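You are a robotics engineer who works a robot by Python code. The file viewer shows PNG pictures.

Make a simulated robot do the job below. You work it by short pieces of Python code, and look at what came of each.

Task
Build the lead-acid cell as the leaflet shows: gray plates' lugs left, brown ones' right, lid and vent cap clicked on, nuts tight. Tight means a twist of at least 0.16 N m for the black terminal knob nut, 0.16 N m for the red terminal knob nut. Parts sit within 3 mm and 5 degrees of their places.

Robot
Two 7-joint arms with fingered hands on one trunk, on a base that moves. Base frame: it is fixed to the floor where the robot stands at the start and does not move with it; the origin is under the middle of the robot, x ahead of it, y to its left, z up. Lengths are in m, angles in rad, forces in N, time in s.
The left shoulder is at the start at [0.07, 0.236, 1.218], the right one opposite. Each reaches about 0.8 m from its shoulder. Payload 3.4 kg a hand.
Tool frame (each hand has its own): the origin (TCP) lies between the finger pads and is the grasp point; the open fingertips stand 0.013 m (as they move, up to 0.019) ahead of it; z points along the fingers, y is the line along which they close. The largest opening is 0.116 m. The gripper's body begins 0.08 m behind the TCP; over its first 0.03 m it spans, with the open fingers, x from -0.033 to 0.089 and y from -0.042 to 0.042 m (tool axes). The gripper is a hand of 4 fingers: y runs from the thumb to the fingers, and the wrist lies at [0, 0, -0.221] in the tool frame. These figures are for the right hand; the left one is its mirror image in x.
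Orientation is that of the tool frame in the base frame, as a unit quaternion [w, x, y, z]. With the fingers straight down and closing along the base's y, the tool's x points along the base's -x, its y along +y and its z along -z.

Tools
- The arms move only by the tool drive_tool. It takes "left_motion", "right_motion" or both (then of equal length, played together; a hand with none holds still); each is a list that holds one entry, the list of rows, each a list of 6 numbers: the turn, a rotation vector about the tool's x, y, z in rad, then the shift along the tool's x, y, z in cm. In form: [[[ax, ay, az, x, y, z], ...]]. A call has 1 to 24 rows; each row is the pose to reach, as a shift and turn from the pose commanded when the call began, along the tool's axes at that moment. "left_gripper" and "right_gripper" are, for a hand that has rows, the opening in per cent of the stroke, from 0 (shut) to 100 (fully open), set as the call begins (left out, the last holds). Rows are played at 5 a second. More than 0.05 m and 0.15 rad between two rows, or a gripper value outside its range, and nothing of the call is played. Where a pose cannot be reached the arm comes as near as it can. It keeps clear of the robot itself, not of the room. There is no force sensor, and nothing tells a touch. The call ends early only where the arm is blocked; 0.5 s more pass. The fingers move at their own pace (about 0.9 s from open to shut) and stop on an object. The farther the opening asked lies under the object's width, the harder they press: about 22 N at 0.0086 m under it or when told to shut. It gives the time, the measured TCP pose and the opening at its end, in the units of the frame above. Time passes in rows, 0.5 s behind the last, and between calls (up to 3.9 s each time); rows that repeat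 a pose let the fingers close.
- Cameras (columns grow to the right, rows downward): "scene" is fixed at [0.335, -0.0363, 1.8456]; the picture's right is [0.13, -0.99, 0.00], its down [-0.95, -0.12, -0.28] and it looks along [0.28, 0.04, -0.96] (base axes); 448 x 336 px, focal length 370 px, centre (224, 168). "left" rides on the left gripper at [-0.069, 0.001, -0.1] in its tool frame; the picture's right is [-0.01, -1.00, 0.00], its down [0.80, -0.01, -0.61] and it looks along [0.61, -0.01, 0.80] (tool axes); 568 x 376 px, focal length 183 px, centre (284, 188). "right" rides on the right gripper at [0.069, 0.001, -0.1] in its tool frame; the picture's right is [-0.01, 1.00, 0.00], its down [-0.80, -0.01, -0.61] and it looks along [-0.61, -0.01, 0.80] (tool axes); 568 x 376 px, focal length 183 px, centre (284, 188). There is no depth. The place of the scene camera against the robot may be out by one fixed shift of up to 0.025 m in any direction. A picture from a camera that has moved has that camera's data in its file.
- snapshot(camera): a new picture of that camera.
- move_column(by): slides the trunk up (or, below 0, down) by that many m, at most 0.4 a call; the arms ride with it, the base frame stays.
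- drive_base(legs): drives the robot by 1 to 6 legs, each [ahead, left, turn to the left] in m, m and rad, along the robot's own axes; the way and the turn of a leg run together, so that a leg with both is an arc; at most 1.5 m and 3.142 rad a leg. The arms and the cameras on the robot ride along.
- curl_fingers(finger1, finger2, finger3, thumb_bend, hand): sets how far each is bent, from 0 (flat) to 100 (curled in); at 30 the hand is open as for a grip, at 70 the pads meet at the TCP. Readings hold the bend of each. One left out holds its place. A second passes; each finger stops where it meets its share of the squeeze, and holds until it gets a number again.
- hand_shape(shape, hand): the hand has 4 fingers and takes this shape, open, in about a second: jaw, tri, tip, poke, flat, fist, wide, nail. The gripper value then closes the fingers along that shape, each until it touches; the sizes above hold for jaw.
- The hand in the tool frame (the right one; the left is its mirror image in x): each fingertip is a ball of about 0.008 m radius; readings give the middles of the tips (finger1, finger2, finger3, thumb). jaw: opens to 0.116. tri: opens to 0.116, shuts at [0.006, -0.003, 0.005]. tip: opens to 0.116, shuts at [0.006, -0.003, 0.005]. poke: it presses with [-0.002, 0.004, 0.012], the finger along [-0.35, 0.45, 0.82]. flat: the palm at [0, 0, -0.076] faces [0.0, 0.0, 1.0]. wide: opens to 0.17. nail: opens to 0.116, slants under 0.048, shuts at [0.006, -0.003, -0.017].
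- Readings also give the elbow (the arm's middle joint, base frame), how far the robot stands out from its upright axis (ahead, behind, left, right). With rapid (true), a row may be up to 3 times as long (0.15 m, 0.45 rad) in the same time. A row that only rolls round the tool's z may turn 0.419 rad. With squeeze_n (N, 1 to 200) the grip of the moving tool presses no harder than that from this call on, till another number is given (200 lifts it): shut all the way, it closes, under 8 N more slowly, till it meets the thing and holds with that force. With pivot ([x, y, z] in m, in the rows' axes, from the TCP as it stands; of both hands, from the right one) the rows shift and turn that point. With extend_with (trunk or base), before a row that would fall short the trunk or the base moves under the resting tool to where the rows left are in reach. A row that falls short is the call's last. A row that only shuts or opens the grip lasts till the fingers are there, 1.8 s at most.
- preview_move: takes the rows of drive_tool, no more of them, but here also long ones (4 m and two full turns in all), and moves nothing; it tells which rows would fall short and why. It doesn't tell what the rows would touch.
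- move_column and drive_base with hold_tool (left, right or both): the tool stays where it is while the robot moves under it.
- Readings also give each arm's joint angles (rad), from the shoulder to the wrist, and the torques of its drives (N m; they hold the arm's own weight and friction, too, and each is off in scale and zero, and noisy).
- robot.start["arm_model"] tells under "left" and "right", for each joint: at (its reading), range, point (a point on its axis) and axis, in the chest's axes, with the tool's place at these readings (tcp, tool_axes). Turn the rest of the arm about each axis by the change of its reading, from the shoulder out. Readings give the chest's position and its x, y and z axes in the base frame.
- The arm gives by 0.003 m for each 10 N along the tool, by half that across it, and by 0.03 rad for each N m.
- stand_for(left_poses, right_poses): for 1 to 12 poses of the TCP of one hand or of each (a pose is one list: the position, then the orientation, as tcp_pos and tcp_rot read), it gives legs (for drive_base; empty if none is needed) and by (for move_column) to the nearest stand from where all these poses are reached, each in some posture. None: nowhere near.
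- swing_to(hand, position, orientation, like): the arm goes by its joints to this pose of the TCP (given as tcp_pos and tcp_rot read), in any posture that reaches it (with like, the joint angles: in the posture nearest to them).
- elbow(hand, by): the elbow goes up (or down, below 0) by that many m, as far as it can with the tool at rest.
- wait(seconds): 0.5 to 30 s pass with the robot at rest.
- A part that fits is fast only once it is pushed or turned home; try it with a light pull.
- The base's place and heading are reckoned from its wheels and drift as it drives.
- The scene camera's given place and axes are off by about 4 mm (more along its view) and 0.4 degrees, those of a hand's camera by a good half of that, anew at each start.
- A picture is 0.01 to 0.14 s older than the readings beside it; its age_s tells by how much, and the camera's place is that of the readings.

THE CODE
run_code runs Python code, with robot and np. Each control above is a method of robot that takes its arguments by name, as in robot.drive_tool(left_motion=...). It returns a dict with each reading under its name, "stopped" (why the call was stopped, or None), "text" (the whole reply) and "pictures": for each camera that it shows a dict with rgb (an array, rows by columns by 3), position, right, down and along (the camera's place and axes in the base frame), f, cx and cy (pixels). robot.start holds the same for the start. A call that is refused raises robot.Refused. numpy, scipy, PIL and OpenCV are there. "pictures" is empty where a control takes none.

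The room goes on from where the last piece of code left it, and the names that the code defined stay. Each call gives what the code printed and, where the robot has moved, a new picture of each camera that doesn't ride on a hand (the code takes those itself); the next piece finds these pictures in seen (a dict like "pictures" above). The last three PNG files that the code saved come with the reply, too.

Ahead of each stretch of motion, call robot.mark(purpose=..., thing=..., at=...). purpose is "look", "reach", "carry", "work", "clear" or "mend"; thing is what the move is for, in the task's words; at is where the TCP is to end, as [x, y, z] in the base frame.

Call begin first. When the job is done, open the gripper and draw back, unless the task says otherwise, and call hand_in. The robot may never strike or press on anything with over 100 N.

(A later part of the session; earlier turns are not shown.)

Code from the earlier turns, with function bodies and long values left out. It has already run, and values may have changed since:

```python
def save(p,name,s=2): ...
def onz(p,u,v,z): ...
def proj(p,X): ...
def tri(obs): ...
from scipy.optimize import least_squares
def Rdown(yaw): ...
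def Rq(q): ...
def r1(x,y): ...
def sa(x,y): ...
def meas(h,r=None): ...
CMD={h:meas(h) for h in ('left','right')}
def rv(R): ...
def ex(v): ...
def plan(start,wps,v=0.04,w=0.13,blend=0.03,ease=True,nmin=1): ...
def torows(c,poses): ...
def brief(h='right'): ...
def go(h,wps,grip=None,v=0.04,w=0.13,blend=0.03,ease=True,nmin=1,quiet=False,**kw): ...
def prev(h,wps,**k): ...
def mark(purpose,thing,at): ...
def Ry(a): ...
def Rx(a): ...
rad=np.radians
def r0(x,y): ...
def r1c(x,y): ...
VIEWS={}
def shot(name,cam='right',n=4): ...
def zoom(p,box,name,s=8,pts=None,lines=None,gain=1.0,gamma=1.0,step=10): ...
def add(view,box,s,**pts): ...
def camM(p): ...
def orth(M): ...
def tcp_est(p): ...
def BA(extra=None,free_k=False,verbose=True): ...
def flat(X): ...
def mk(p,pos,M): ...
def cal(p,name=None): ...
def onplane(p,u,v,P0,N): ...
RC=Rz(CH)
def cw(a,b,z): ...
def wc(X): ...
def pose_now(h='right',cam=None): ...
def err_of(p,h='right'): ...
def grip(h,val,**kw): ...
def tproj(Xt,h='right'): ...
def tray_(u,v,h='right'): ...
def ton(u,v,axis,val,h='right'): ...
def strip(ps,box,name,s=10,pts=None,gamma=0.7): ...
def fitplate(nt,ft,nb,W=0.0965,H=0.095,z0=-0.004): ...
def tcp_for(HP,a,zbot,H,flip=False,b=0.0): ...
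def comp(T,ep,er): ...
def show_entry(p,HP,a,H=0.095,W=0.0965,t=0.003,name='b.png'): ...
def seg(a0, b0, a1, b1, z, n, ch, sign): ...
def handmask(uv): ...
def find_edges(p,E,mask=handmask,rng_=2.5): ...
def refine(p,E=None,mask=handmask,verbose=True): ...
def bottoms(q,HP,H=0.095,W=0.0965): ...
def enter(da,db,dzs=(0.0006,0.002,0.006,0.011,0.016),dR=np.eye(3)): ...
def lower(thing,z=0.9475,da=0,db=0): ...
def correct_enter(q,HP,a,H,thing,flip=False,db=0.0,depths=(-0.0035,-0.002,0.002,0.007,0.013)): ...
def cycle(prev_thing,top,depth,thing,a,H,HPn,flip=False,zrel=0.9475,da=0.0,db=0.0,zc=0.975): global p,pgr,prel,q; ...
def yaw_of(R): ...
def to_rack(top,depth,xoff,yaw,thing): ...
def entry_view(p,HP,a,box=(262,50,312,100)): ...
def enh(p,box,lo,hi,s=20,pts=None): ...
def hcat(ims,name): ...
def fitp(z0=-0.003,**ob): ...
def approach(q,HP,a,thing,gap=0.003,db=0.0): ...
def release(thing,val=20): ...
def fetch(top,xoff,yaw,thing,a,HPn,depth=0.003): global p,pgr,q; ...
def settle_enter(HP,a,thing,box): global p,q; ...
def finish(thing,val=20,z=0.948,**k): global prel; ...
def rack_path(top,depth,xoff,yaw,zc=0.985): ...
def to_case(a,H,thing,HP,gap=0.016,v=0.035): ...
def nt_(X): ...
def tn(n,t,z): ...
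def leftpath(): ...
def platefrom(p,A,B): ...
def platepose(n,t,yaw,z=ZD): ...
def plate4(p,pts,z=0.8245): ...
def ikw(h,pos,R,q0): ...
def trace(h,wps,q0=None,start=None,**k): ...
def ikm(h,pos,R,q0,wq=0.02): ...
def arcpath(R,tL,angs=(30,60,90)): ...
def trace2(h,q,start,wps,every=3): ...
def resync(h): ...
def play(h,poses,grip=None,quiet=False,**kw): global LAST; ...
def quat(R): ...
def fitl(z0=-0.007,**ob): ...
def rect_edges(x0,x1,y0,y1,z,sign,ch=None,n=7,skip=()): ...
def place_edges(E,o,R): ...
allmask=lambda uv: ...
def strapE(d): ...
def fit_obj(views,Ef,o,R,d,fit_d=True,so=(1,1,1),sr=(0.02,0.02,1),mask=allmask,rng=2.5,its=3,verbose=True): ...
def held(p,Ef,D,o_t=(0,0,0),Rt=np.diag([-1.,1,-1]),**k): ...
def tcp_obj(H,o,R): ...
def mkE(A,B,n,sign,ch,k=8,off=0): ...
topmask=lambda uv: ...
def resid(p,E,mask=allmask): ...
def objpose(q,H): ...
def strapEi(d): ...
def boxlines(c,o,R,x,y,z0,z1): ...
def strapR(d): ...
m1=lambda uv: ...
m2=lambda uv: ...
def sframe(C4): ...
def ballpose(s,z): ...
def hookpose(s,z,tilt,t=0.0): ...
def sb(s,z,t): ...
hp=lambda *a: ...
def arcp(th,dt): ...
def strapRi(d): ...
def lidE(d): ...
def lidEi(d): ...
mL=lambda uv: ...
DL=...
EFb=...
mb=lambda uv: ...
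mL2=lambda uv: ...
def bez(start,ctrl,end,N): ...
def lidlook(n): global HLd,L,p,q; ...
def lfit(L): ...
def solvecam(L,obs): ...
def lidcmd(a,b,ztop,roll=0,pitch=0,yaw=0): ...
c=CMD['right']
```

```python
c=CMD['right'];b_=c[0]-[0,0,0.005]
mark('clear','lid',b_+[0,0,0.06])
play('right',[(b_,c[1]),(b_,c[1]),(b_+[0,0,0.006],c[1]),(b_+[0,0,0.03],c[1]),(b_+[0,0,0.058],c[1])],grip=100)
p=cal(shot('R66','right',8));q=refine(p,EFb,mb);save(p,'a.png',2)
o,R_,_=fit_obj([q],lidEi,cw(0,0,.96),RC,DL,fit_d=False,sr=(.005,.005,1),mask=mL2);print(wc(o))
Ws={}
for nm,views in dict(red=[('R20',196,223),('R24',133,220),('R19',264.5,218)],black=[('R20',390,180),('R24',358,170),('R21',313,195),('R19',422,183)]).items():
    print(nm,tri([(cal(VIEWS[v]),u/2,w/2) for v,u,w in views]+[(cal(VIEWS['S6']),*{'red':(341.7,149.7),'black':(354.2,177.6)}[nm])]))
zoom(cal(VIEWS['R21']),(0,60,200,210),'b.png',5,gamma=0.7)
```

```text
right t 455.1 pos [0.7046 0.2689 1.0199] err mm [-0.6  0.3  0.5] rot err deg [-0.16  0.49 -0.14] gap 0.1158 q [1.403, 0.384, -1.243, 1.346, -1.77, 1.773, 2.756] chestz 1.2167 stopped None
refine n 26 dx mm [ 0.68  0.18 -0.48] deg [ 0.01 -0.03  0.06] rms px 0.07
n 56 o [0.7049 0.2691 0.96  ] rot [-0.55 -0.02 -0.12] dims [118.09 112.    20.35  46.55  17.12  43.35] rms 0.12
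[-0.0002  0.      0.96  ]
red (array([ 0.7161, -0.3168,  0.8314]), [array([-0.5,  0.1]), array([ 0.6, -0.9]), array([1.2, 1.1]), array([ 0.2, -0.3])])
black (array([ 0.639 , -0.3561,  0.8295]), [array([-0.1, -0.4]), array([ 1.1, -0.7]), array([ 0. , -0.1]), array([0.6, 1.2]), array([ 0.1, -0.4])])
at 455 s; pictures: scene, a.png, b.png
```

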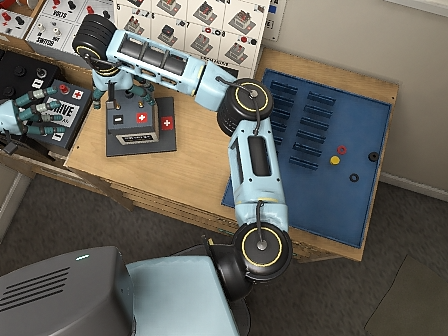

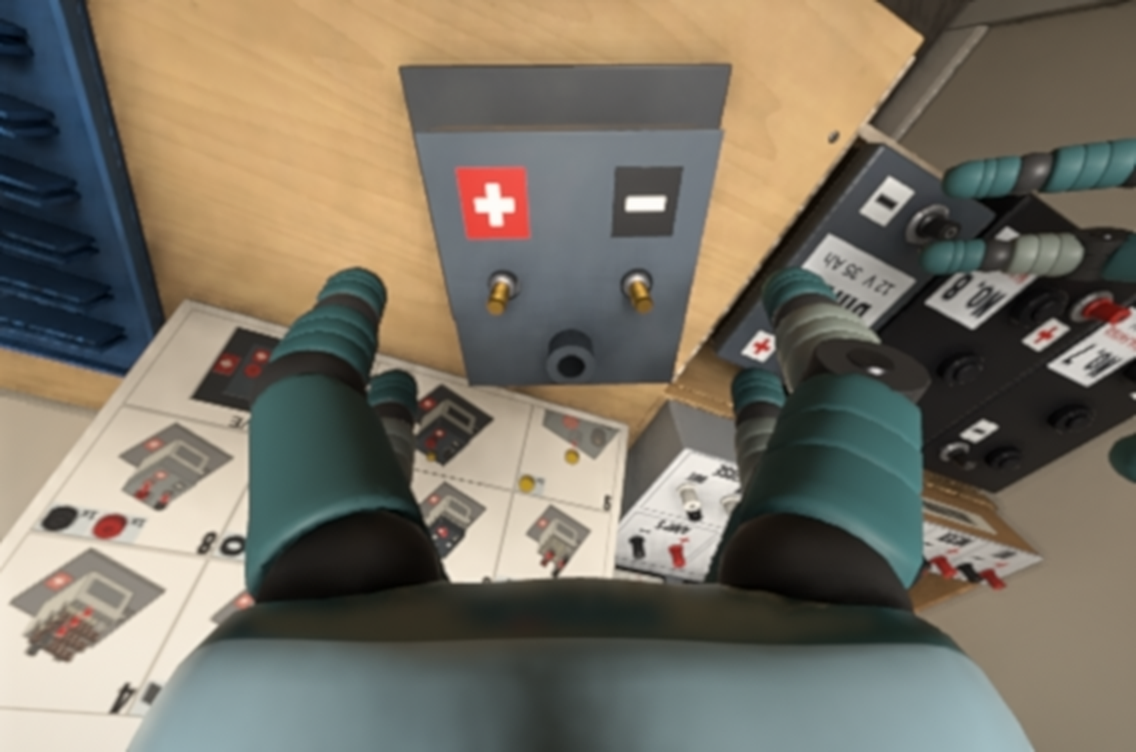

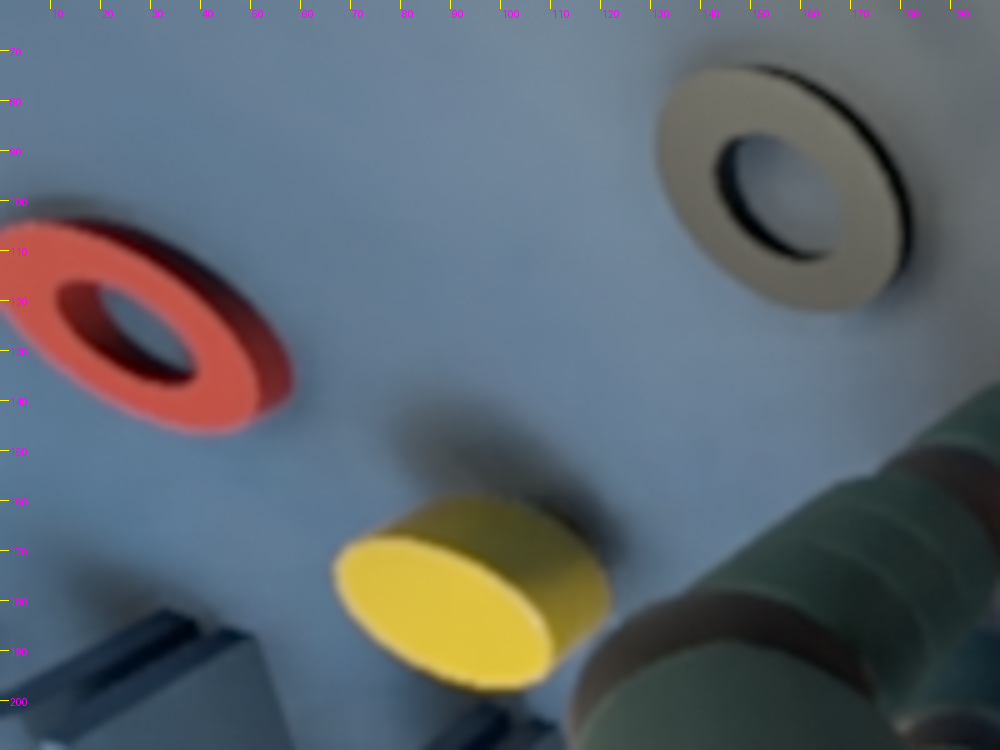

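```python
def circfit(p,pts,z):
    P=np.array([onz(p,u,v,z) for u,v in pts])[:,:2]
    s=least_squares(lambda x:np.linalg.norm(P-x[:2],axis=1)-x[2],np.r_[P.mean(0),0.01]);return s.x,np.round(s.fun*1e3,1)
R21=cal(VIEWS['R21'])
print('black OD',circfit(R21,[(131.3,89),(146,73.4),(165,81),(180,104),(166,122),(141,109)],0.8305))
print('black ID',circfit(R21,[(143,94),(151,86.3),(168,103),(161,112),(148,105)],0.8305))
print('red OD',circfit(R21,[(6,104),(30,114),(51.5,139),(42,146.5),(15,137)],0.8305))
print('red ID',circfit(R21,[(11,120),(17,116),(39,133.5),(34,136.5),(18,130)],0.8305))
for z in(0.845,0.85,0.855):print('cap',z,circfit(R21,[(66.8,175),(76,167),(100,177),(110,191),(99,197.8),(76,188)],z))
print(tri([(R21,88.5,182.3),(cal(VIEWS['R20']),284/2,309/2),(cal(VIEWS['R24']),239/2,318/2),(cal(VIEWS['S6']),335.2,159.9)]))
mark('reach','red washer',[0.716,-0.317,0.82])
LAST=robot.hand_shape(shape='nail',hand='right');print(LAST['right_fingertips'])
c=CMD['right'];go('right',[(np.array([0.72,0.10,1.0]),Rdown(rad(10)))],grip=31,v=0.04)
p=cal(shot('R67','right',6));save(p,'a.png',2);print(p['tips'])
L=cal(shot('L67','left',8));zoom(L,(150,0,330,110),'b.png',6,gamma=0.7)
```

```text
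black OD (array([ 0.6386, -0.3554,  0.0125]), array([ 0.2,  0. , -0.2,  0.1,  0. , -0.2]))
black ID (array([ 0.639 , -0.3552,  0.0065]), array([ 0. ,  0.1, -0.1,  0.2, -0.1]))
red OD (array([ 0.7186, -0.3149,  0.0131]), array([ 0.2, -0.3,  0.3, -0.2,  0. ]))
red ID (array([ 0.7179, -0.3153,  0.0065]), array([ 0. , -0.1,  0.2, -0.2,  0.1]))
cap 0.845 (array([ 0.6791, -0.2931,  0.0121]), array([-0.2,  0.5, -0.4, -0. ,  0.3, -0.3]))
cap 0.85 (array([ 0.6738, -0.2985,  0.0114]), array([-0.2,  0.5, -0.4, -0. ,  0.3, -0.2]))
cap 0.855 (array([ 0.6685, -0.3039,  0.0108]), array([-0.2,  0.5, -0.3, -0. ,  0.3, -0.2]))
(array([ 0.6769, -0.2955,  0.8465]), [array([1.1, 0.4]), array([-0.2, -0.1]), array([ 0.3, -0. ]), array([ 0.1, -0.2])])
[[0.0187, 0.0658, 0.005], [-0.0193, 0.0655, 0.0055], [-0.0189, -0.0662, 0.0044], [0.0179, -0.0664, 0.0047]]
right t 458.7 pos [0.72   0.0997 0.9989] err mm [ 0.  -0.3 -1.1] rot err deg [-0.11 -0.01 -0.02] gap 0.0352 q [1.258, 0.958, -1.171, 1.827, -1.712, 1.754, 2.724] chestz 1.2166 stopped None
[[ 0.0192  0.0257 -0.0177]
 [-0.0187  0.0246 -0.017 ]
 [-0.0196 -0.0252 -0.0177]
 [ 0.0189 -0.0248 -0.0172]]
at 459 s; pictures: scene, a.png, b.png
```

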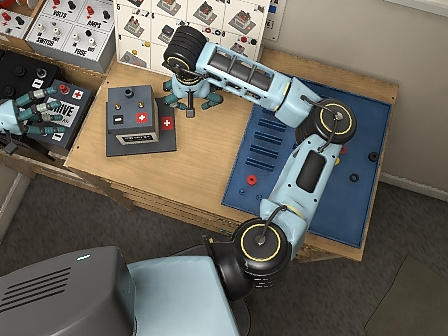

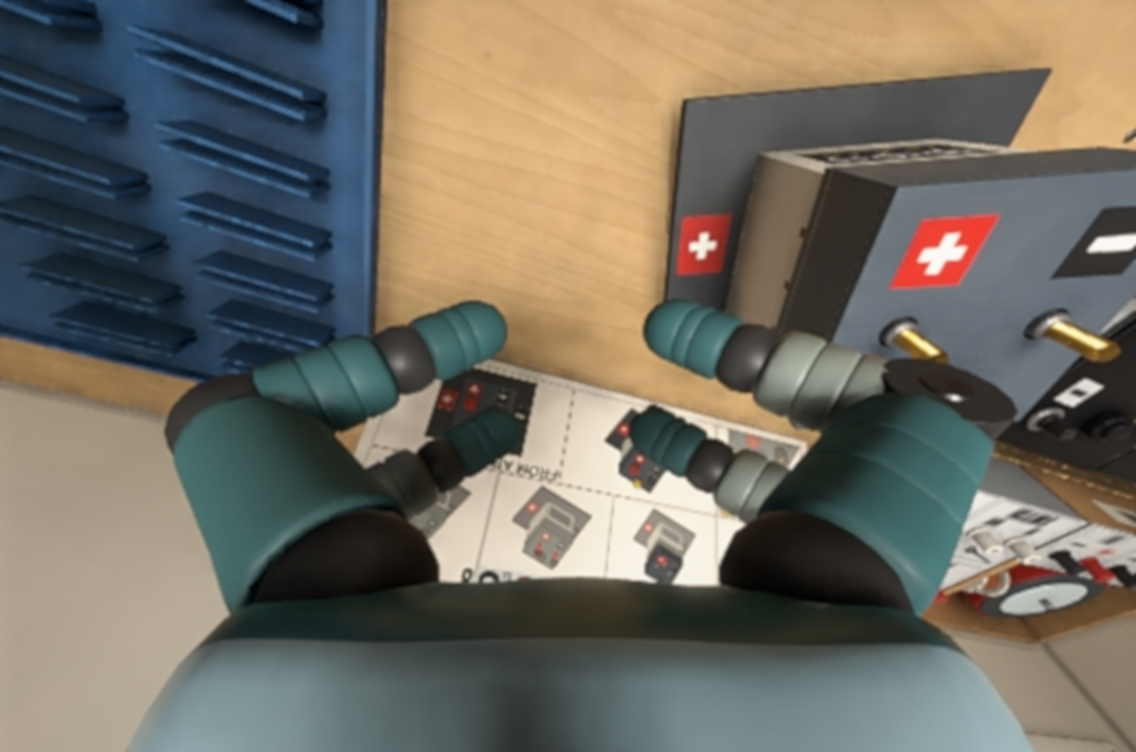

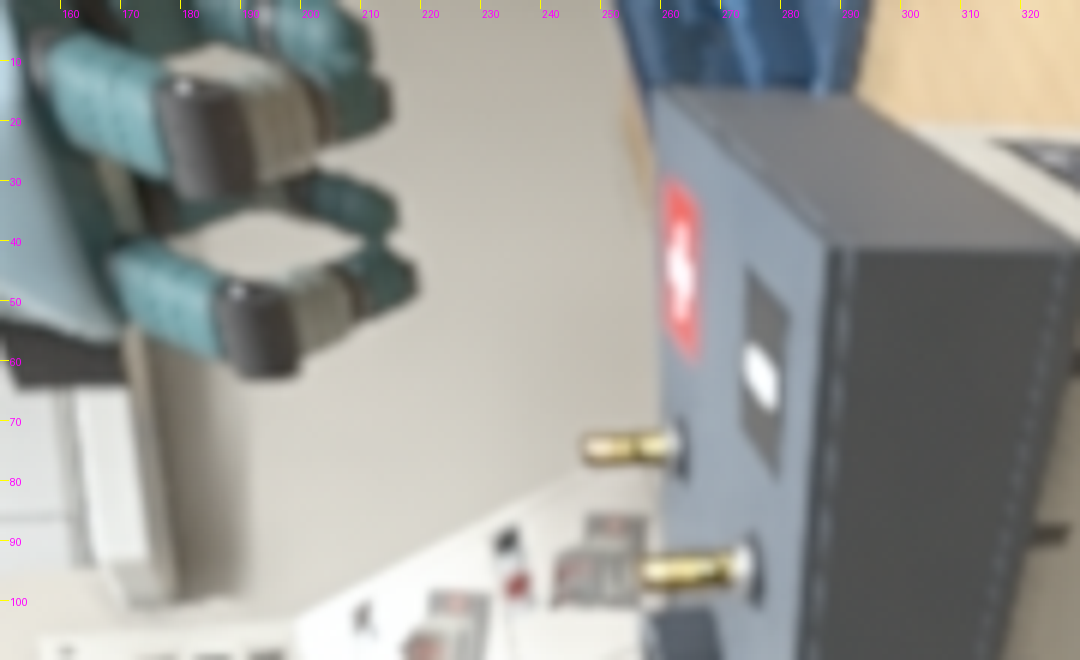

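```python
print([np.round(ton(u/2,v/2,0,0.019)*1e3,1) for u,v in [(676,331),(747,357),(830,380),(925,410)]])
S=cal(shot('S11','scene',8));S6=cal(VIEWS['S6']);zoom(S6,(270,85,400,200),'a.png',8,step=10)
def fing(shape,gap):
    g=gap/2+8
    if shape=='nail': pts=[(g,-17.5,8),(g+16,-29,8.5),(g+40,-46,12),(30,-76,14)]
    else:
        dy=np.interp(g,[6,19,49,66],[36,26,3,-10]);pts=[(g,5,8),(g+dy/3,-9.5,8.5),(g+dy,-39,12),(30,-76,14)]
    out=[]
    for sx in(-19,19):
        for sy in(-1,1):
            for (a,b) in zip(pts[:-1],pts[1:]):
                for t in np.linspace(0,1,7): out.append([sx,sy*(a[0]+(b[0]-a[0])*t),a[1]+(b[1]-a[1])*t,a[2]+(b[2]-a[2])*t])
    return np.array(out)*1e-3
def clearance(F,pos,R,obst):
    P=pos+F[:,:3]@R.T;best=(1,None)
    for nm,(c,r,zt) in obst.items():
        c=np.atleast_2d(c);dh=np.maximum(np.min(np.linalg.norm(P[:,None,:2]-c[None,:,:2],axis=2),1)-r,0);dz=np.maximum(P[:,2]-zt,0);d=(np.hypot(dh,dz)-F[:,3]).min()
        if d<best[0]:best=(d,nm)
    return round(best[0]*1e3,1),best[1]
def line(a,b,n=15): return np.linspace(a,b,n)
OBT={'cap':(np.array([0.677,-0.2955]),0.012,0.8465),'bnut':(np.array([0.705,-0.406]),0.0145,0.842),
     'rim':(line(onz(S6,385,120,.835),onz(S6,360,246,.835),120),0.003,0.836)}
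for i,(a,b) in enumerate([((290,158.5),(317.5,166.5)),((293.5,144.5),(321,152.5)),((297,131),(325,139.3)),((300.5,118),(328.5,126))]): OBT['h%d'%i]=(line(onz(S6,*a,.847),onz(S6,*b,.847)),0.006,0.848)
print({k:np.round(v[0][-1],3) for k,v in OBT.items() if k[0]=='h'})
OBC={'neck':(cw(.0335,0,0),0.0105,0.976),'studR':(cw(0,-.0305,0),.0036,.984),'studL':(cw(0,.0303,0),.0036,.984)}
WR=np.array([0.7165,-0.3163]);WB=np.array([0.6388,-0.3557])
F=fing('nail',36);F2=fing('nail',22)
for yaw in range(-90,271,15):
    R=Rdown(rad(yaw));row=[]
    for c_,z,ob in ((WR,0.8265,OBT),(WB,0.8265,OBT),(cw(0,-.0305,0)[:2],0.960,{k:v for k,v in OBC.items() if k!='studR'}),(cw(0,.0303,0)[:2],0.960,{k:v for k,v in OBC.items() if k!='studL'})):
        pos=np.r_[c_,z]-R@[0.019,0,-0.0095];row.append(min(clearance(F,pos,R,ob),clearance(F2,pos,R,ob)))
    print(yaw,[(float(a),b) for a,b in row])
```

```text
[array([ 19. ,  25.5, -18.2]), array([ 19. ,  39.1, -30. ]), array([ 19. ,  53.1, -38.6]), array([ 19. ,  65.8, -47.9])]
{'h0': array([ 0.65 , -0.247,  0.847]), 'h1': array([ 0.692, -0.254,  0.847]), 'h2': array([ 0.734, -0.263,  0.847]), 'h3': array([ 0.776, -0.27 ,  0.847])}
-90 [(0.0, 'cap'), (-2.3, 'rim'), (18.7, 'neck'), (-2.4, 'neck')]
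-75 [(9.9, 'cap'), (-6.6, 'rim'), (10.8, 'neck'), (-8.3, 'neck')]
-60 [(4.4, 'h3'), (-7.6, 'rim'), (1.0, 'neck'), (-8.3, 'neck')]
-45 [(4.2, 'h3'), (-5.8, 'rim'), (-7.3, 'neck'), (-8.1, 'neck')]
-30 [(-1.9, 'h2'), (-3.4, 'rim'), (-8.3, 'neck'), (-8.4, 'studR')]
-15 [(-5.9, 'h2'), (0.9, 'rim'), (-3.3, 'neck'), (-8.0, 'neck')]
0 [(2.4, 'h2'), (-5.9, 'cap'), (-6.3, 'neck'), (-8.3, 'neck')]
15 [(-7.2, 'h2'), (-5.5, 'cap'), (-8.3, 'neck'), (-8.3, 'neck')]
30 [(-8.5, 'h2'), (4.8, 'cap'), (-8.3, 'neck'), (-4.2, 'neck')]
45 [(-7.3, 'cap'), (8.8, 'bnut'), (-6.6, 'studL'), (-5.2, 'neck')]
60 [(-8.5, 'cap'), (8.6, 'bnut'), (-6.8, 'studL'), (-8.3, 'neck')]
75 [(-8.5, 'cap'), (10.0, 'cap'), (-8.1, 'neck'), (-6.5, 'neck')]
90 [(-3.4, 'cap'), (1.4, 'cap'), (-8.3, 'neck'), (2.9, 'neck')]
105 [(-8.5, 'cap'), (-6.7, 'cap'), (-8.3, 'neck'), (12.3, 'neck')]
120 [(-8.5, 'cap'), (-4.1, 'cap'), (-0.4, 'neck'), (19.9, 'neck')]
135 [(-8.1, 'cap'), (2.3, 'cap'), (-7.3, 'neck'), (25.3, 'neck')]
150 [(-1.9, 'h2'), (-0.5, 'cap'), (-8.4, 'studL'), (28.3, 'studR')]
165 [(-8.0, 'cap'), (3.2, 'rim'), (-3.5, 'studL'), (15.4, 'studR')]
180 [(-8.4, 'cap'), (0.1, 'rim'), (1.8, 'studL'), (1.8, 'studR')]
195 [(-8.5, 'cap'), (-3.8, 'rim'), (-5.0, 'studL'), (-5.0, 'studR')]
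210 [(-6.1, 'cap'), (-6.5, 'rim'), (4.5, 'studL'), (4.5, 'studR')]
225 [(-7.3, 'cap'), (-7.6, 'rim'), (18.2, 'studL'), (-6.6, 'studR')]
240 [(-8.5, 'cap'), (-5.9, 'rim'), (29.3, 'neck'), (-8.3, 'neck')]
255 [(-8.5, 'cap'), (-1.1, 'rim'), (24.5, 'neck'), (-6.5, 'neck')]
270 [(0.0, 'cap'), (-2.3, 'rim'), (18.7, 'neck'), (-2.4, 'neck')]
at 459 s; pictures: a.png
```

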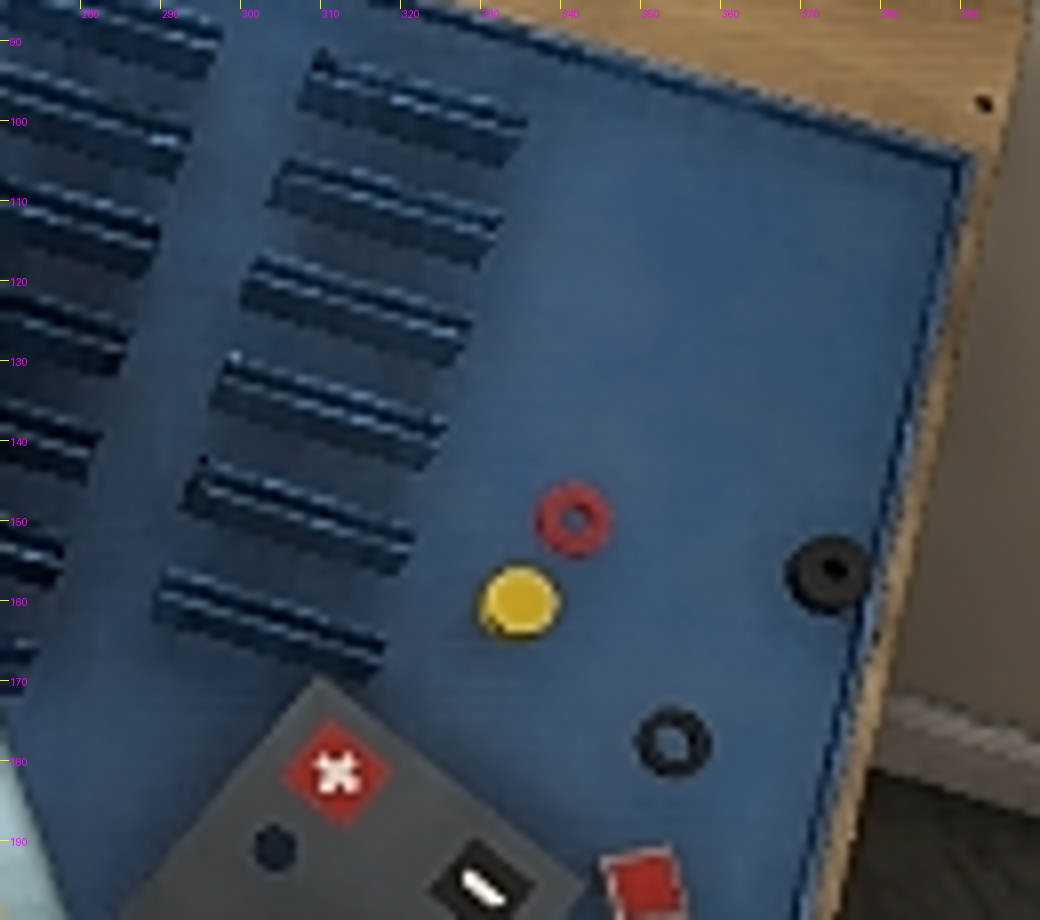

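```python
RW=Rdown(rad(105));NP=np.array([-0.019,0,-0.0095]);ZF=0.8268
hov=np.r_[WR,ZF+0.035]-RW@NP
wps=[(np.array([0.72,-0.18,0.93]),Rdown(rad(80))),(hov+[0,0,0.025],RW),(hov,RW,0.015)]
prev('right',wps,blend=0.015)
go('right',wps,blend=0.015)
p=cal(shot('R68','right',8));save(p,'a.png',2);print(err_of(p),p['tips'])
zoom(p,(245,150,325,240),'b.png',10,step=5,pts=proj(p,[np.r_[WR,0.8308]]))
```

```text
17 every row is in reach
right fingertips at the last pose, as now bent (base frame): [[0.7, -0.359, 0.87], [0.691, -0.323, 0.87], [0.739, -0.31, 0.87], [0.749, -0.347, 0.87]]
right t 462.9 pos [ 0.7207 -0.3351  0.8531] err mm [-0.7 -0.4  0.8] rot err deg [-0.2   0.3  -0.21] gap 0.0353 q [0.967, 1.836, -1.6, 1.532, -1.365, 0.974, -0.122] chestz 1.2158 stopped None
(array([-0.0009, -0.0007,  0.0008]), array([-0.003 ,  0.0052, -0.0039])) [[ 0.0192  0.0257 -0.0177]
 [-0.0187  0.0246 -0.017 ]
 [-0.0196 -0.0252 -0.0177]
 [ 0.0189 -0.0248 -0.0172]]
at 463 s; pictures: scene, a.png, b.png
```

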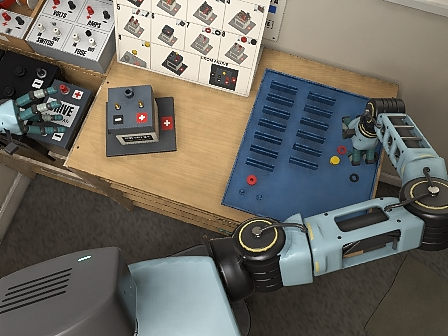

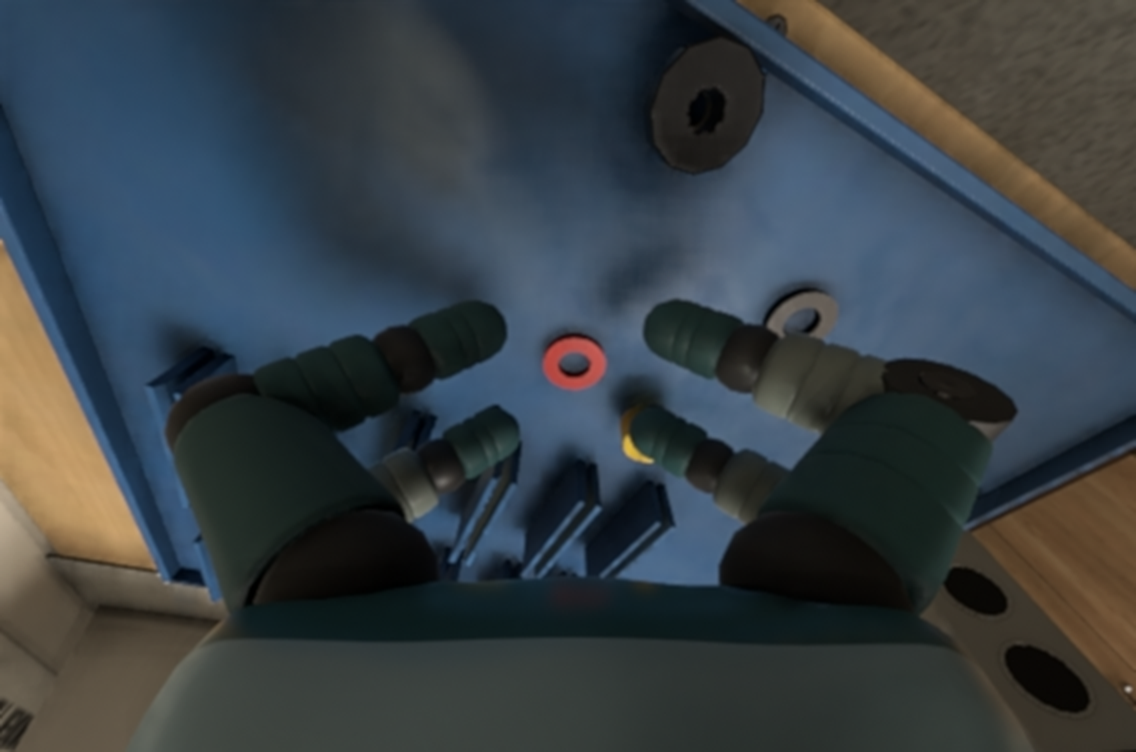

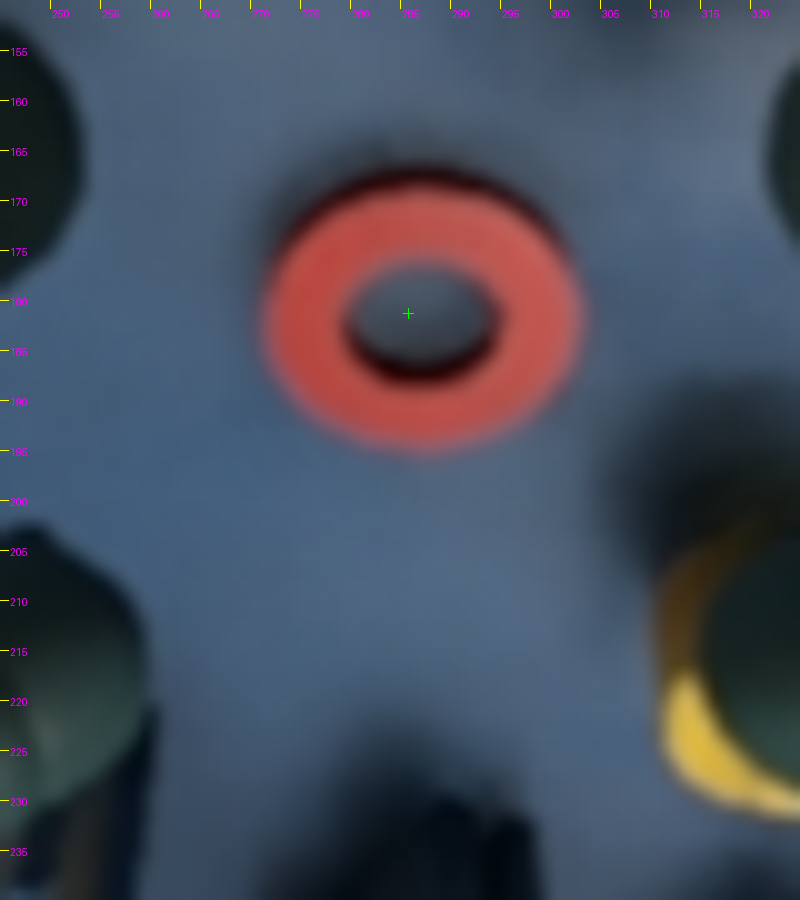

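```python
def circ_edges(r,z,sign,ch,angs,tag):
    E={}
    for a in angs:
        n=np.array([np.cos(rad(a)),np.sin(rad(a)),0]);E['%s%d'%(tag,a)]=dict(P=(n*r+[0,0,z])[None],d=np.array([-n[1],n[0],0]),n=n,off=0,sign=sign,ch=ch)
    return E
def washE(d,ch=np.array([1.,0,0]),s=1):
    E=circ_edges(d[0],0,-s,ch,range(0,360,15),'o');E.update(circ_edges(d[1],0,s,ch,range(0,360,20),'i'));return E
o,_,DW=fit_obj([p],washE,np.r_[WR,0.8308],np.eye(3),[0.0125,0.0065],so=(1,1,1e-5),sr=(1e-5,1e-5,1e-5),rng=3)
WR=o[:2];ep,er=err_of(p)
Tg=comp((np.r_[WR,ZF]-RW@NP,RW),ep*[1,1,0],er*0.8);Tg=(Tg[0]-[0,0,0.0005],Tg[1])
go('right',[(Tg[0]+[0,0,0.008],Tg[1]),(Tg[0],Tg[1],0.004)],v=0.01,blend=0.003)
p=cal(shot('R69','right',8));save(p,'a.png',2);print(p['te'][0],err_of(p),p['tips'],LAST['right_joint torques'])
o,_,_=fit_obj([p],washE,o,np.eye(3),DW,fit_d=False,so=(1,1,1e-5),sr=(1e-5,1e-5,1e-5),rng=3);print(p['te'][1].T@(o-p['te'][0]))
zoom(p,(235,175,335,250),'b.png',10,step=5,gamma=0.7)
```

```text
n 42 o [ 0.7151 -0.3153  0.8308] rot [ 0. -0. -0.] dims [12.94  6.27] rms 0.15
right t 464.9 pos [ 0.7186 -0.3329  0.8188] err mm [-2.3  0.1  2. ] rot err deg [-0.21  0.15 -0.38] gap 0.035 q [0.929, 1.765, -1.66, 1.478, -1.342, 0.869, -0.127] chestz 1.2158 stopped None
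[ 0.7194 -0.3326  0.8188] (array([-0.0016,  0.0004,  0.002 ]), array([-0.003 ,  0.0037, -0.0079])) [[ 0.0192  0.0257 -0.0177]
 [-0.0187  0.0246 -0.017 ]
 [-0.0196 -0.0252 -0.0177]
 [ 0.0189 -0.0248 -0.0172]] [2.35, 7.34, 4.6, -2.02, -0.09, 0.13, -0.04]
n 42 o [ 0.715  -0.3144  0.8308] rot [0. 0. 0.] dims [12.94  6.27] rms 0.21
[-0.0187 -0.0004 -0.012 ]
at 465 s; pictures: scene, a.png, b.png
```

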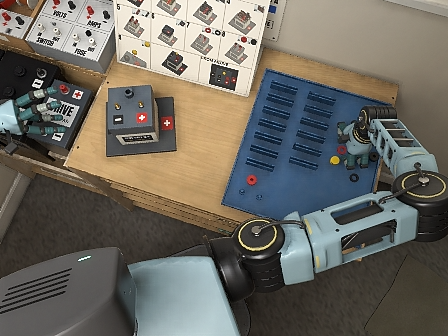

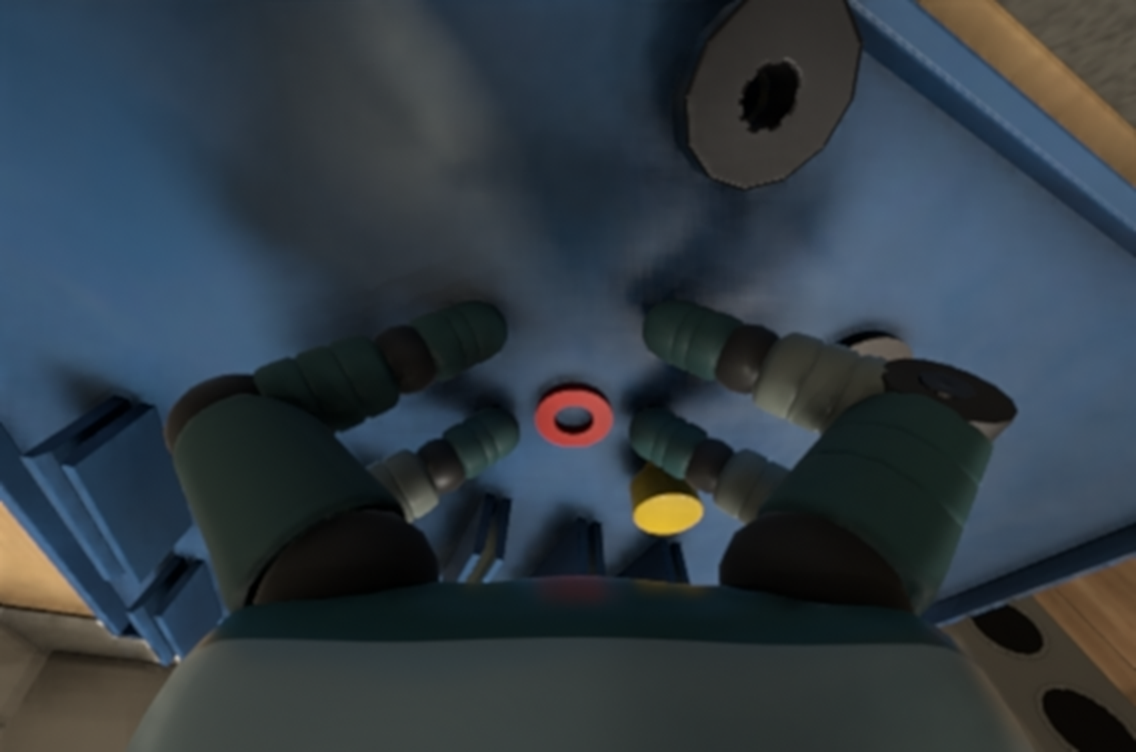

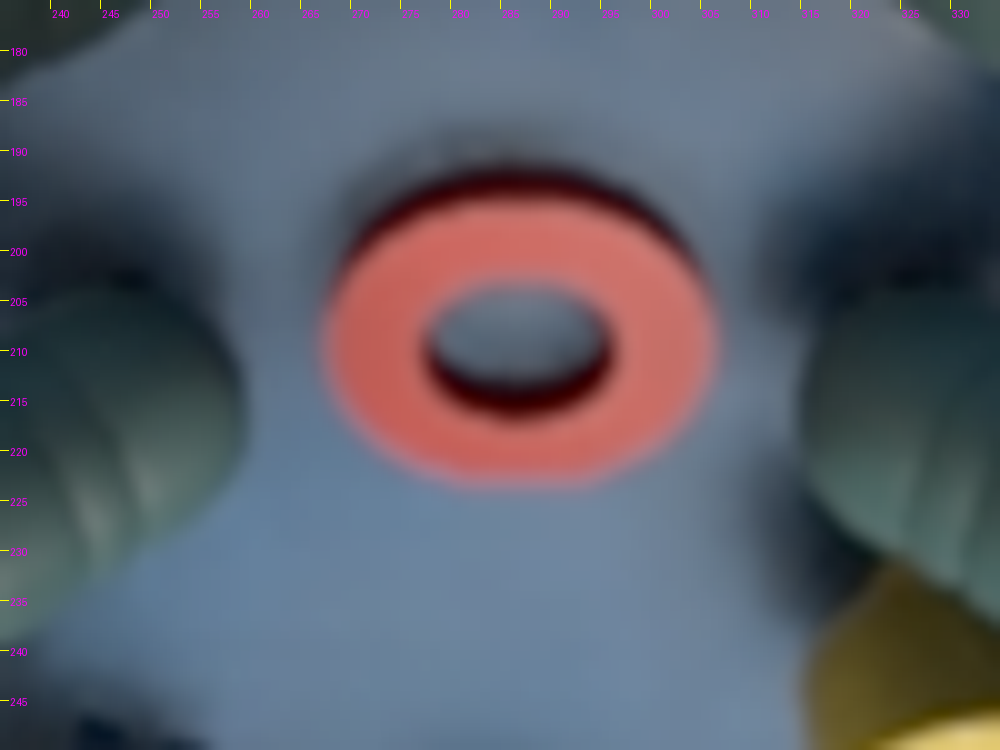

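```python
c=CMD['right'];Tg=(c[0]-[0,0,0.0015],c[1])
play('right',[Tg]);print(LAST['right_fingertips'],LAST['right_joint torques'])
mark('work','grip red washer',Tg[0])
grip('right',0,squeeze_n=5)
p=cal(shot('R70','right',8));print(p['te'][0],p['tips'])
zoom(p,(235,140,335,250),'b.png',9,step=5,gamma=0.7)
```

```text
right t 465.4 pos [ 0.7186 -0.3331  0.8187] err mm [-2.3 -0.1  3.4] rot err deg [-0.21  0.15 -0.47] gap 0.0352 q [0.929, 1.765, -1.662, 1.475, -1.34, 0.869, -0.129] chestz 1.2177 stopped None
[[0.0192, 0.0257, -0.0177], [-0.0187, 0.0246, -0.017], [-0.0196, -0.0252, -0.0177], [0.0189, -0.0248, -0.0172]] [1.37, 6.75, 3.81, -2.06, -0.08, 0.05, -0.11]
right t 466.2 pos [ 0.7191 -0.3344  0.8174] err mm [-1.8 -1.4  2.1] rot err deg [-0.28  0.06 -0.38] gap 0.0154 q [0.929, 1.763, -1.662, 1.475, -1.339, 0.867, -0.133] chestz 1.2177 stopped None
[ 0.7198 -0.3341  0.818 ] [[ 0.0182  0.0162 -0.0171]
 [-0.0189  0.0172 -0.016 ]
 [-0.0187 -0.0172 -0.0167]
 [ 0.0186 -0.0146 -0.0167]]
at 466 s; pictures: scene, b.png
```

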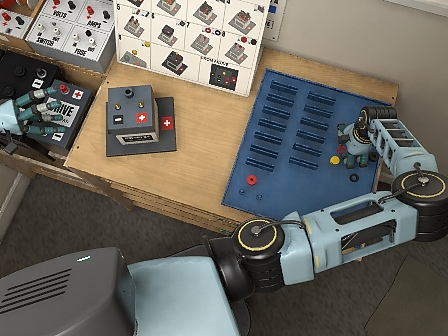

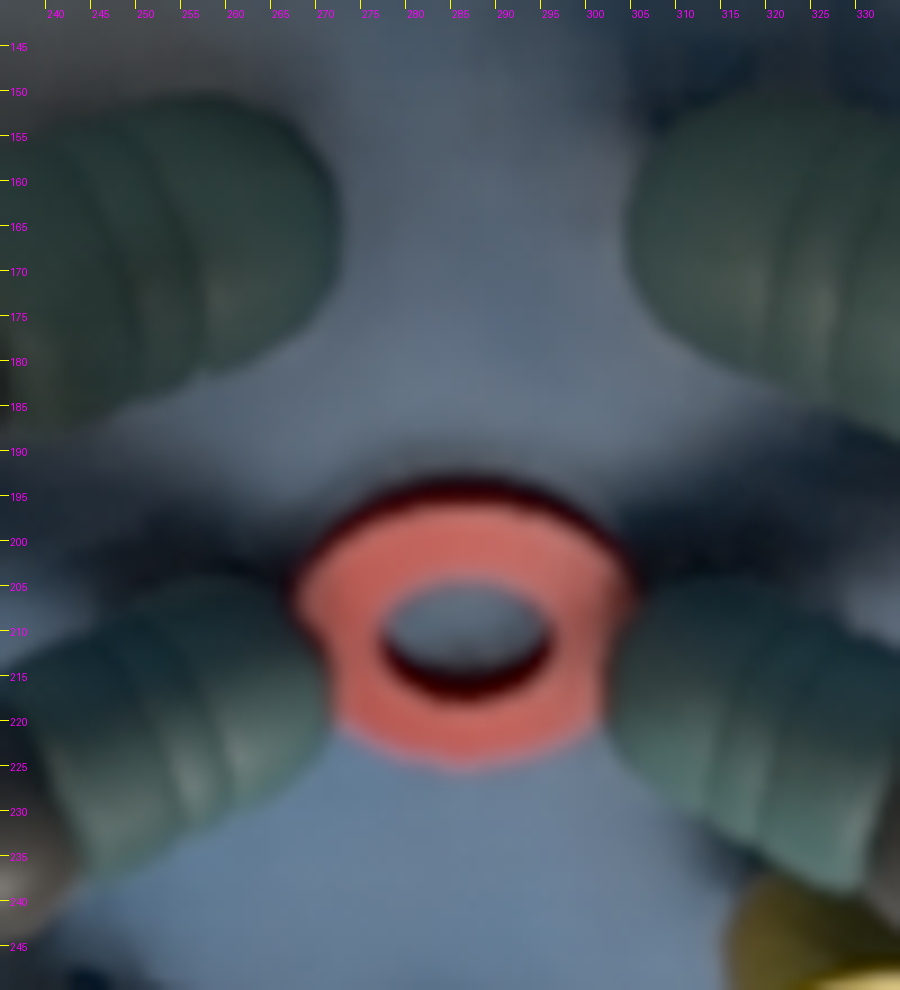

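```python
c=CMD['right'];mark('carry','red washer',cw(0,-0.0305,0.955)-RW@NP*[1,1,0])
play('right',[(c[0]+[0,0,z],c[1]) for z in (0.008,0.016,0.024)])
p=cal(shot('R71','right',8));print(p['te'][0],p['tips'])
zoom(p,(235,140,335,250),'b.png',9,step=5,gamma=0.7)
```

```text
right t 467.5 pos [ 0.7198 -0.3343  0.8415] err mm [-1.1 -1.3  2.2] rot err deg [-0.28  0.06 -0.38] gap 0.0 q [0.967, 1.824, -1.628, 1.531, -1.365, 0.935, -0.117] chestz 1.2169 stopped None
[ 0.7204 -0.3342  0.8406] [[ 0.0192  0.0062 -0.0163]
 [-0.0194  0.0118 -0.0175]
 [-0.0189 -0.0109 -0.0181]
 [ 0.019  -0.0054 -0.0169]]
at 467 s; pictures: scene, b.png
```

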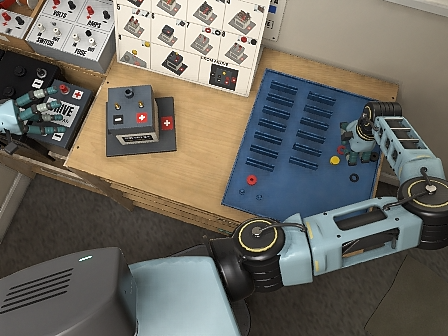

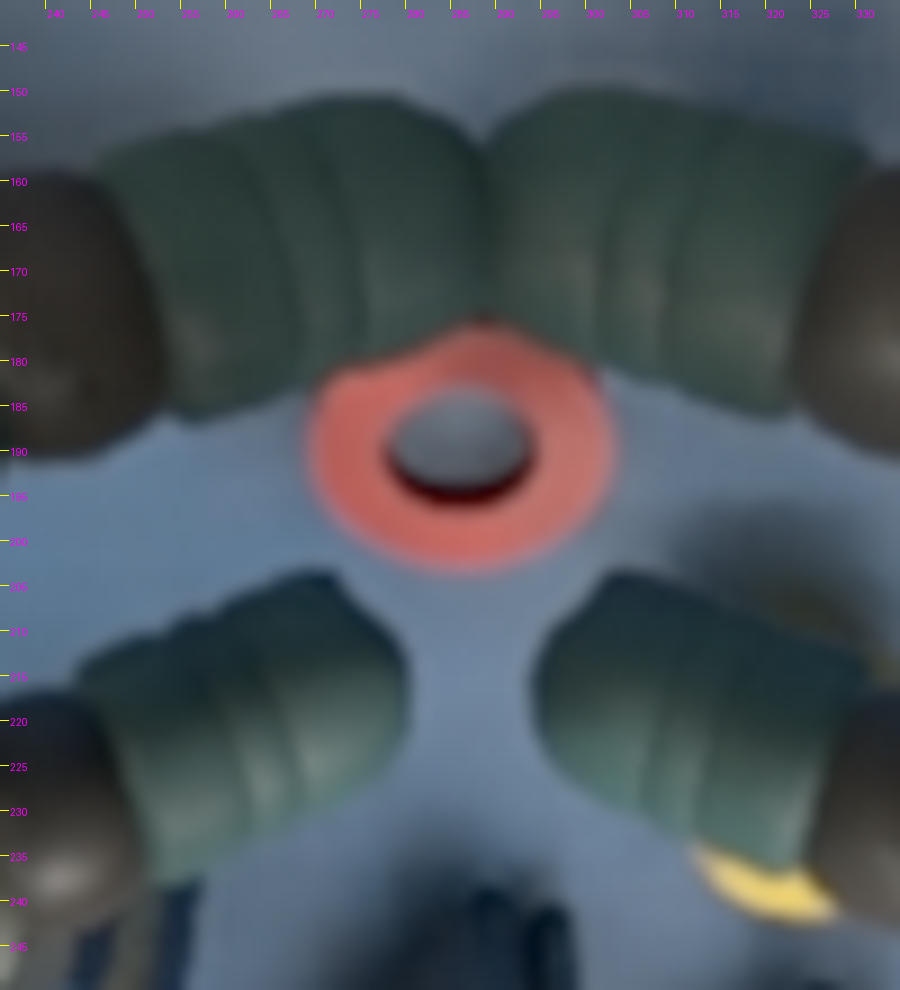

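```python
RW=Rdown(rad(68));NP=np.array([0.0188,0,-0.0095])
hov=np.r_[WB,ZF+0.027]-RW@NP;c=CMD['right']
wps=[((c[0]+hov)/2+[0,0,0.012],Rdown(rad(86))),(hov,RW)]
print(min(clearance(fing('nail',36),x[0],x[1],OBT) for x in plan(c,wps)))
mark('reach','black washer',hov-[0,0,0.027])
go('right',wps,grip=31,v=0.03)
p=cal(shot('R72','right',8));save(p,'a.png',2);print(err_of(p),p['tips'])
zoom(p,(245,105,330,190),'b.png',10,step=5,pts=proj(p,[np.r_[WB,0.8308]]),gamma=0.7)
```

```text
(np.float64(11.3), 'cap')
right t 469.4 pos [ 0.6435 -0.339   0.847 ] err mm [-2.3 -0.7  2.7] rot err deg [-0.41 -0.   -0.02] gap 0.0352 q [0.904, 2.051, -1.693, 1.81, -1.403, 0.81, 0.564] chestz 1.2135 stopped None
(array([-0.0015, -0.0007,  0.0028]), array([-0.0056, -0.0007, -0.0004])) [[ 0.0191  0.0247 -0.0167]
 [-0.0191  0.0245 -0.0165]
 [-0.0189 -0.0256 -0.0168]
 [ 0.0193 -0.0251 -0.0167]]
at 469 s; pictures: scene, a.png, b.png
```

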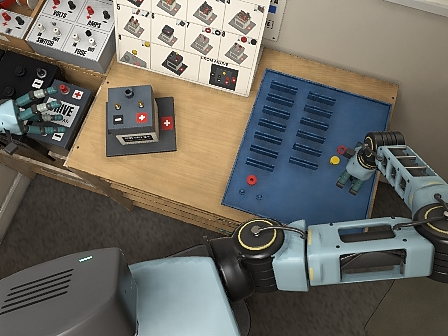

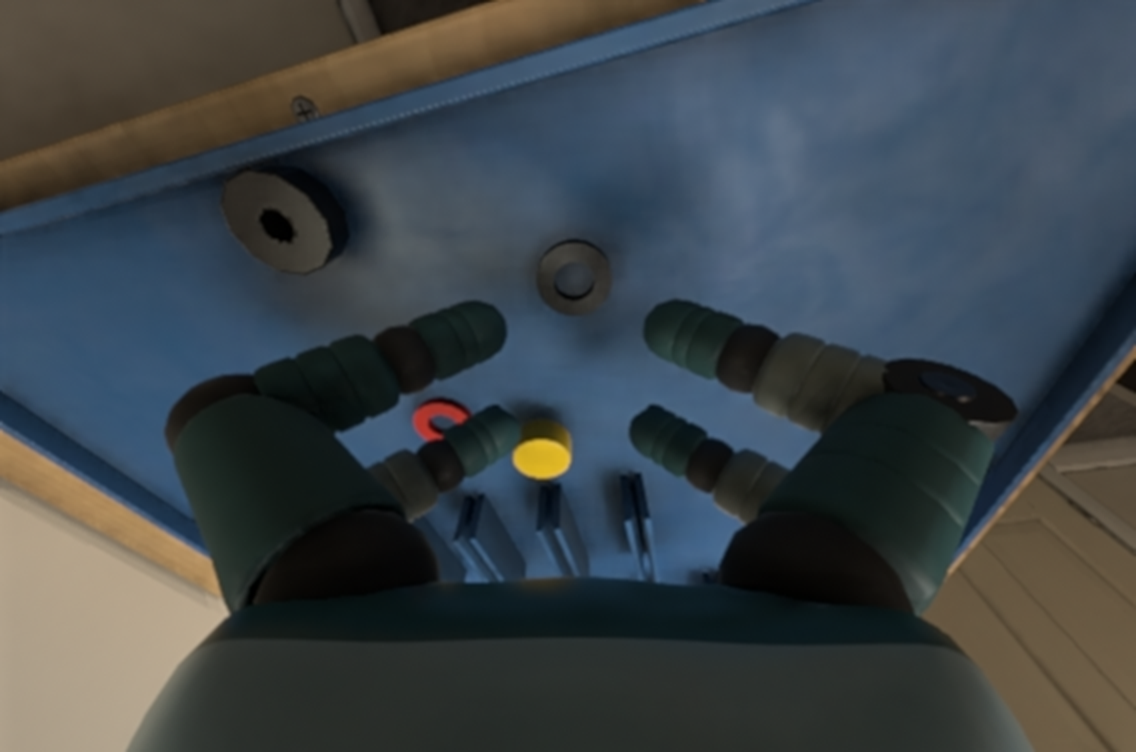

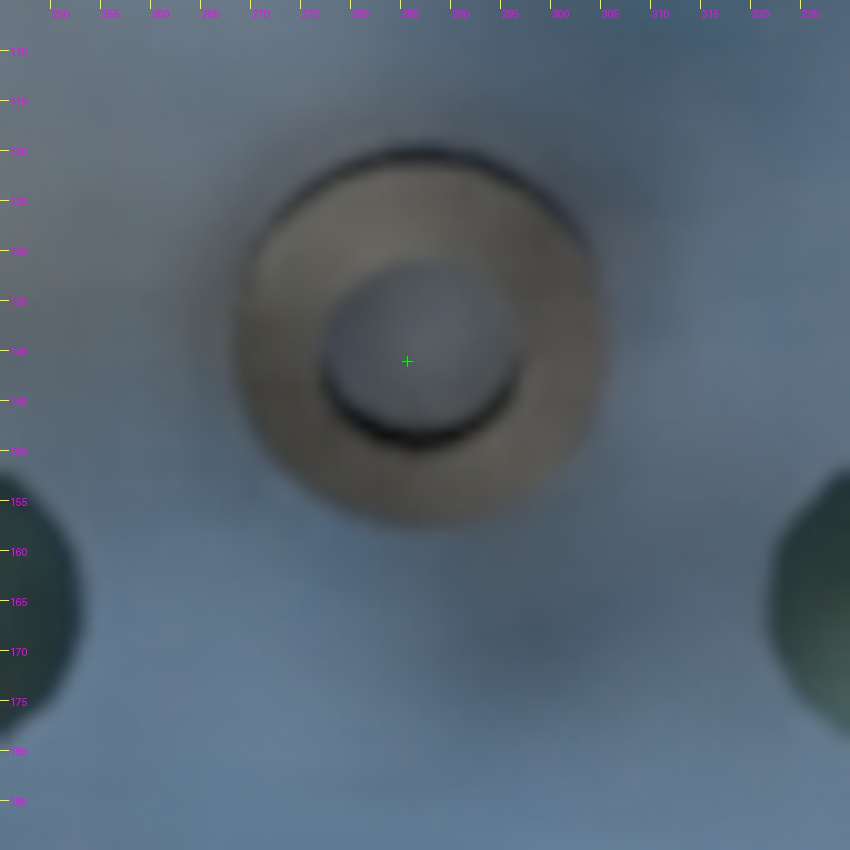

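```python
x,r_=circfit(p,[(268.2,139.5),(305.7,139.5),(287,121.3),(287,157.7),(274,126.5),(300,126.5),(274.3,152.5),(300,152.5)],0.8305);print(x,r_)
x2,r_=circfit(p,[(277.3,140.5),(297,140.5),(287,130.8),(287,150)],0.8305);print(x2,r_)
WB=(x[:2]+x2[:2])/2;ep,er=err_of(p)
Tg=comp((np.r_[WB,0.8187]-RW@NP*[1,1,0],RW),ep*[1,1,0]+[0,0,0.002],er*0.8)
go('right',[(Tg[0]+[0,0,0.006],Tg[1]),(Tg[0]-[0,0,0.003],Tg[1],0.004)],v=0.01,blend=0.003)
p=cal(shot('R73','right',8));print(p['te'][0],err_of(p),p['tips'],LAST['right_joint torques'])
zoom(p,(235,125,335,235),'a.png',9,step=5,gamma=0.7,pts=tproj([[0.0188,0,-0.012]]))
```

```text
[ 0.6379 -0.3556  0.0125] [-0.  -0.1  0.1  0.2  0.  -0.1 -0.2  0. ]
[ 0.6379 -0.3555  0.0066] [-0.1 -0.1  0.1  0.1]
right t 471.4 pos [ 0.6454 -0.3363  0.8177] err mm [-1.1  1.2  4. ] rot err deg [-0.22  0.13 -0.03] gap 0.034 q [0.89, 1.97, -1.749, 1.747, -1.393, 0.737, 0.56] chestz 1.214 stopped None
[ 0.6459 -0.3368  0.8185] (array([-0.0006,  0.0006,  0.0048]), array([-0.0035,  0.0018, -0.0016])) [[ 0.0191  0.0247 -0.0167]
 [-0.0191  0.0245 -0.0165]
 [-0.0189 -0.0256 -0.0168]
 [ 0.0193 -0.0251 -0.0167]] [-2.04, 6.76, 2.29, -0.15, 0.01, 0.36, 0.01]
at 471 s; pictures: scene, a.png
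```

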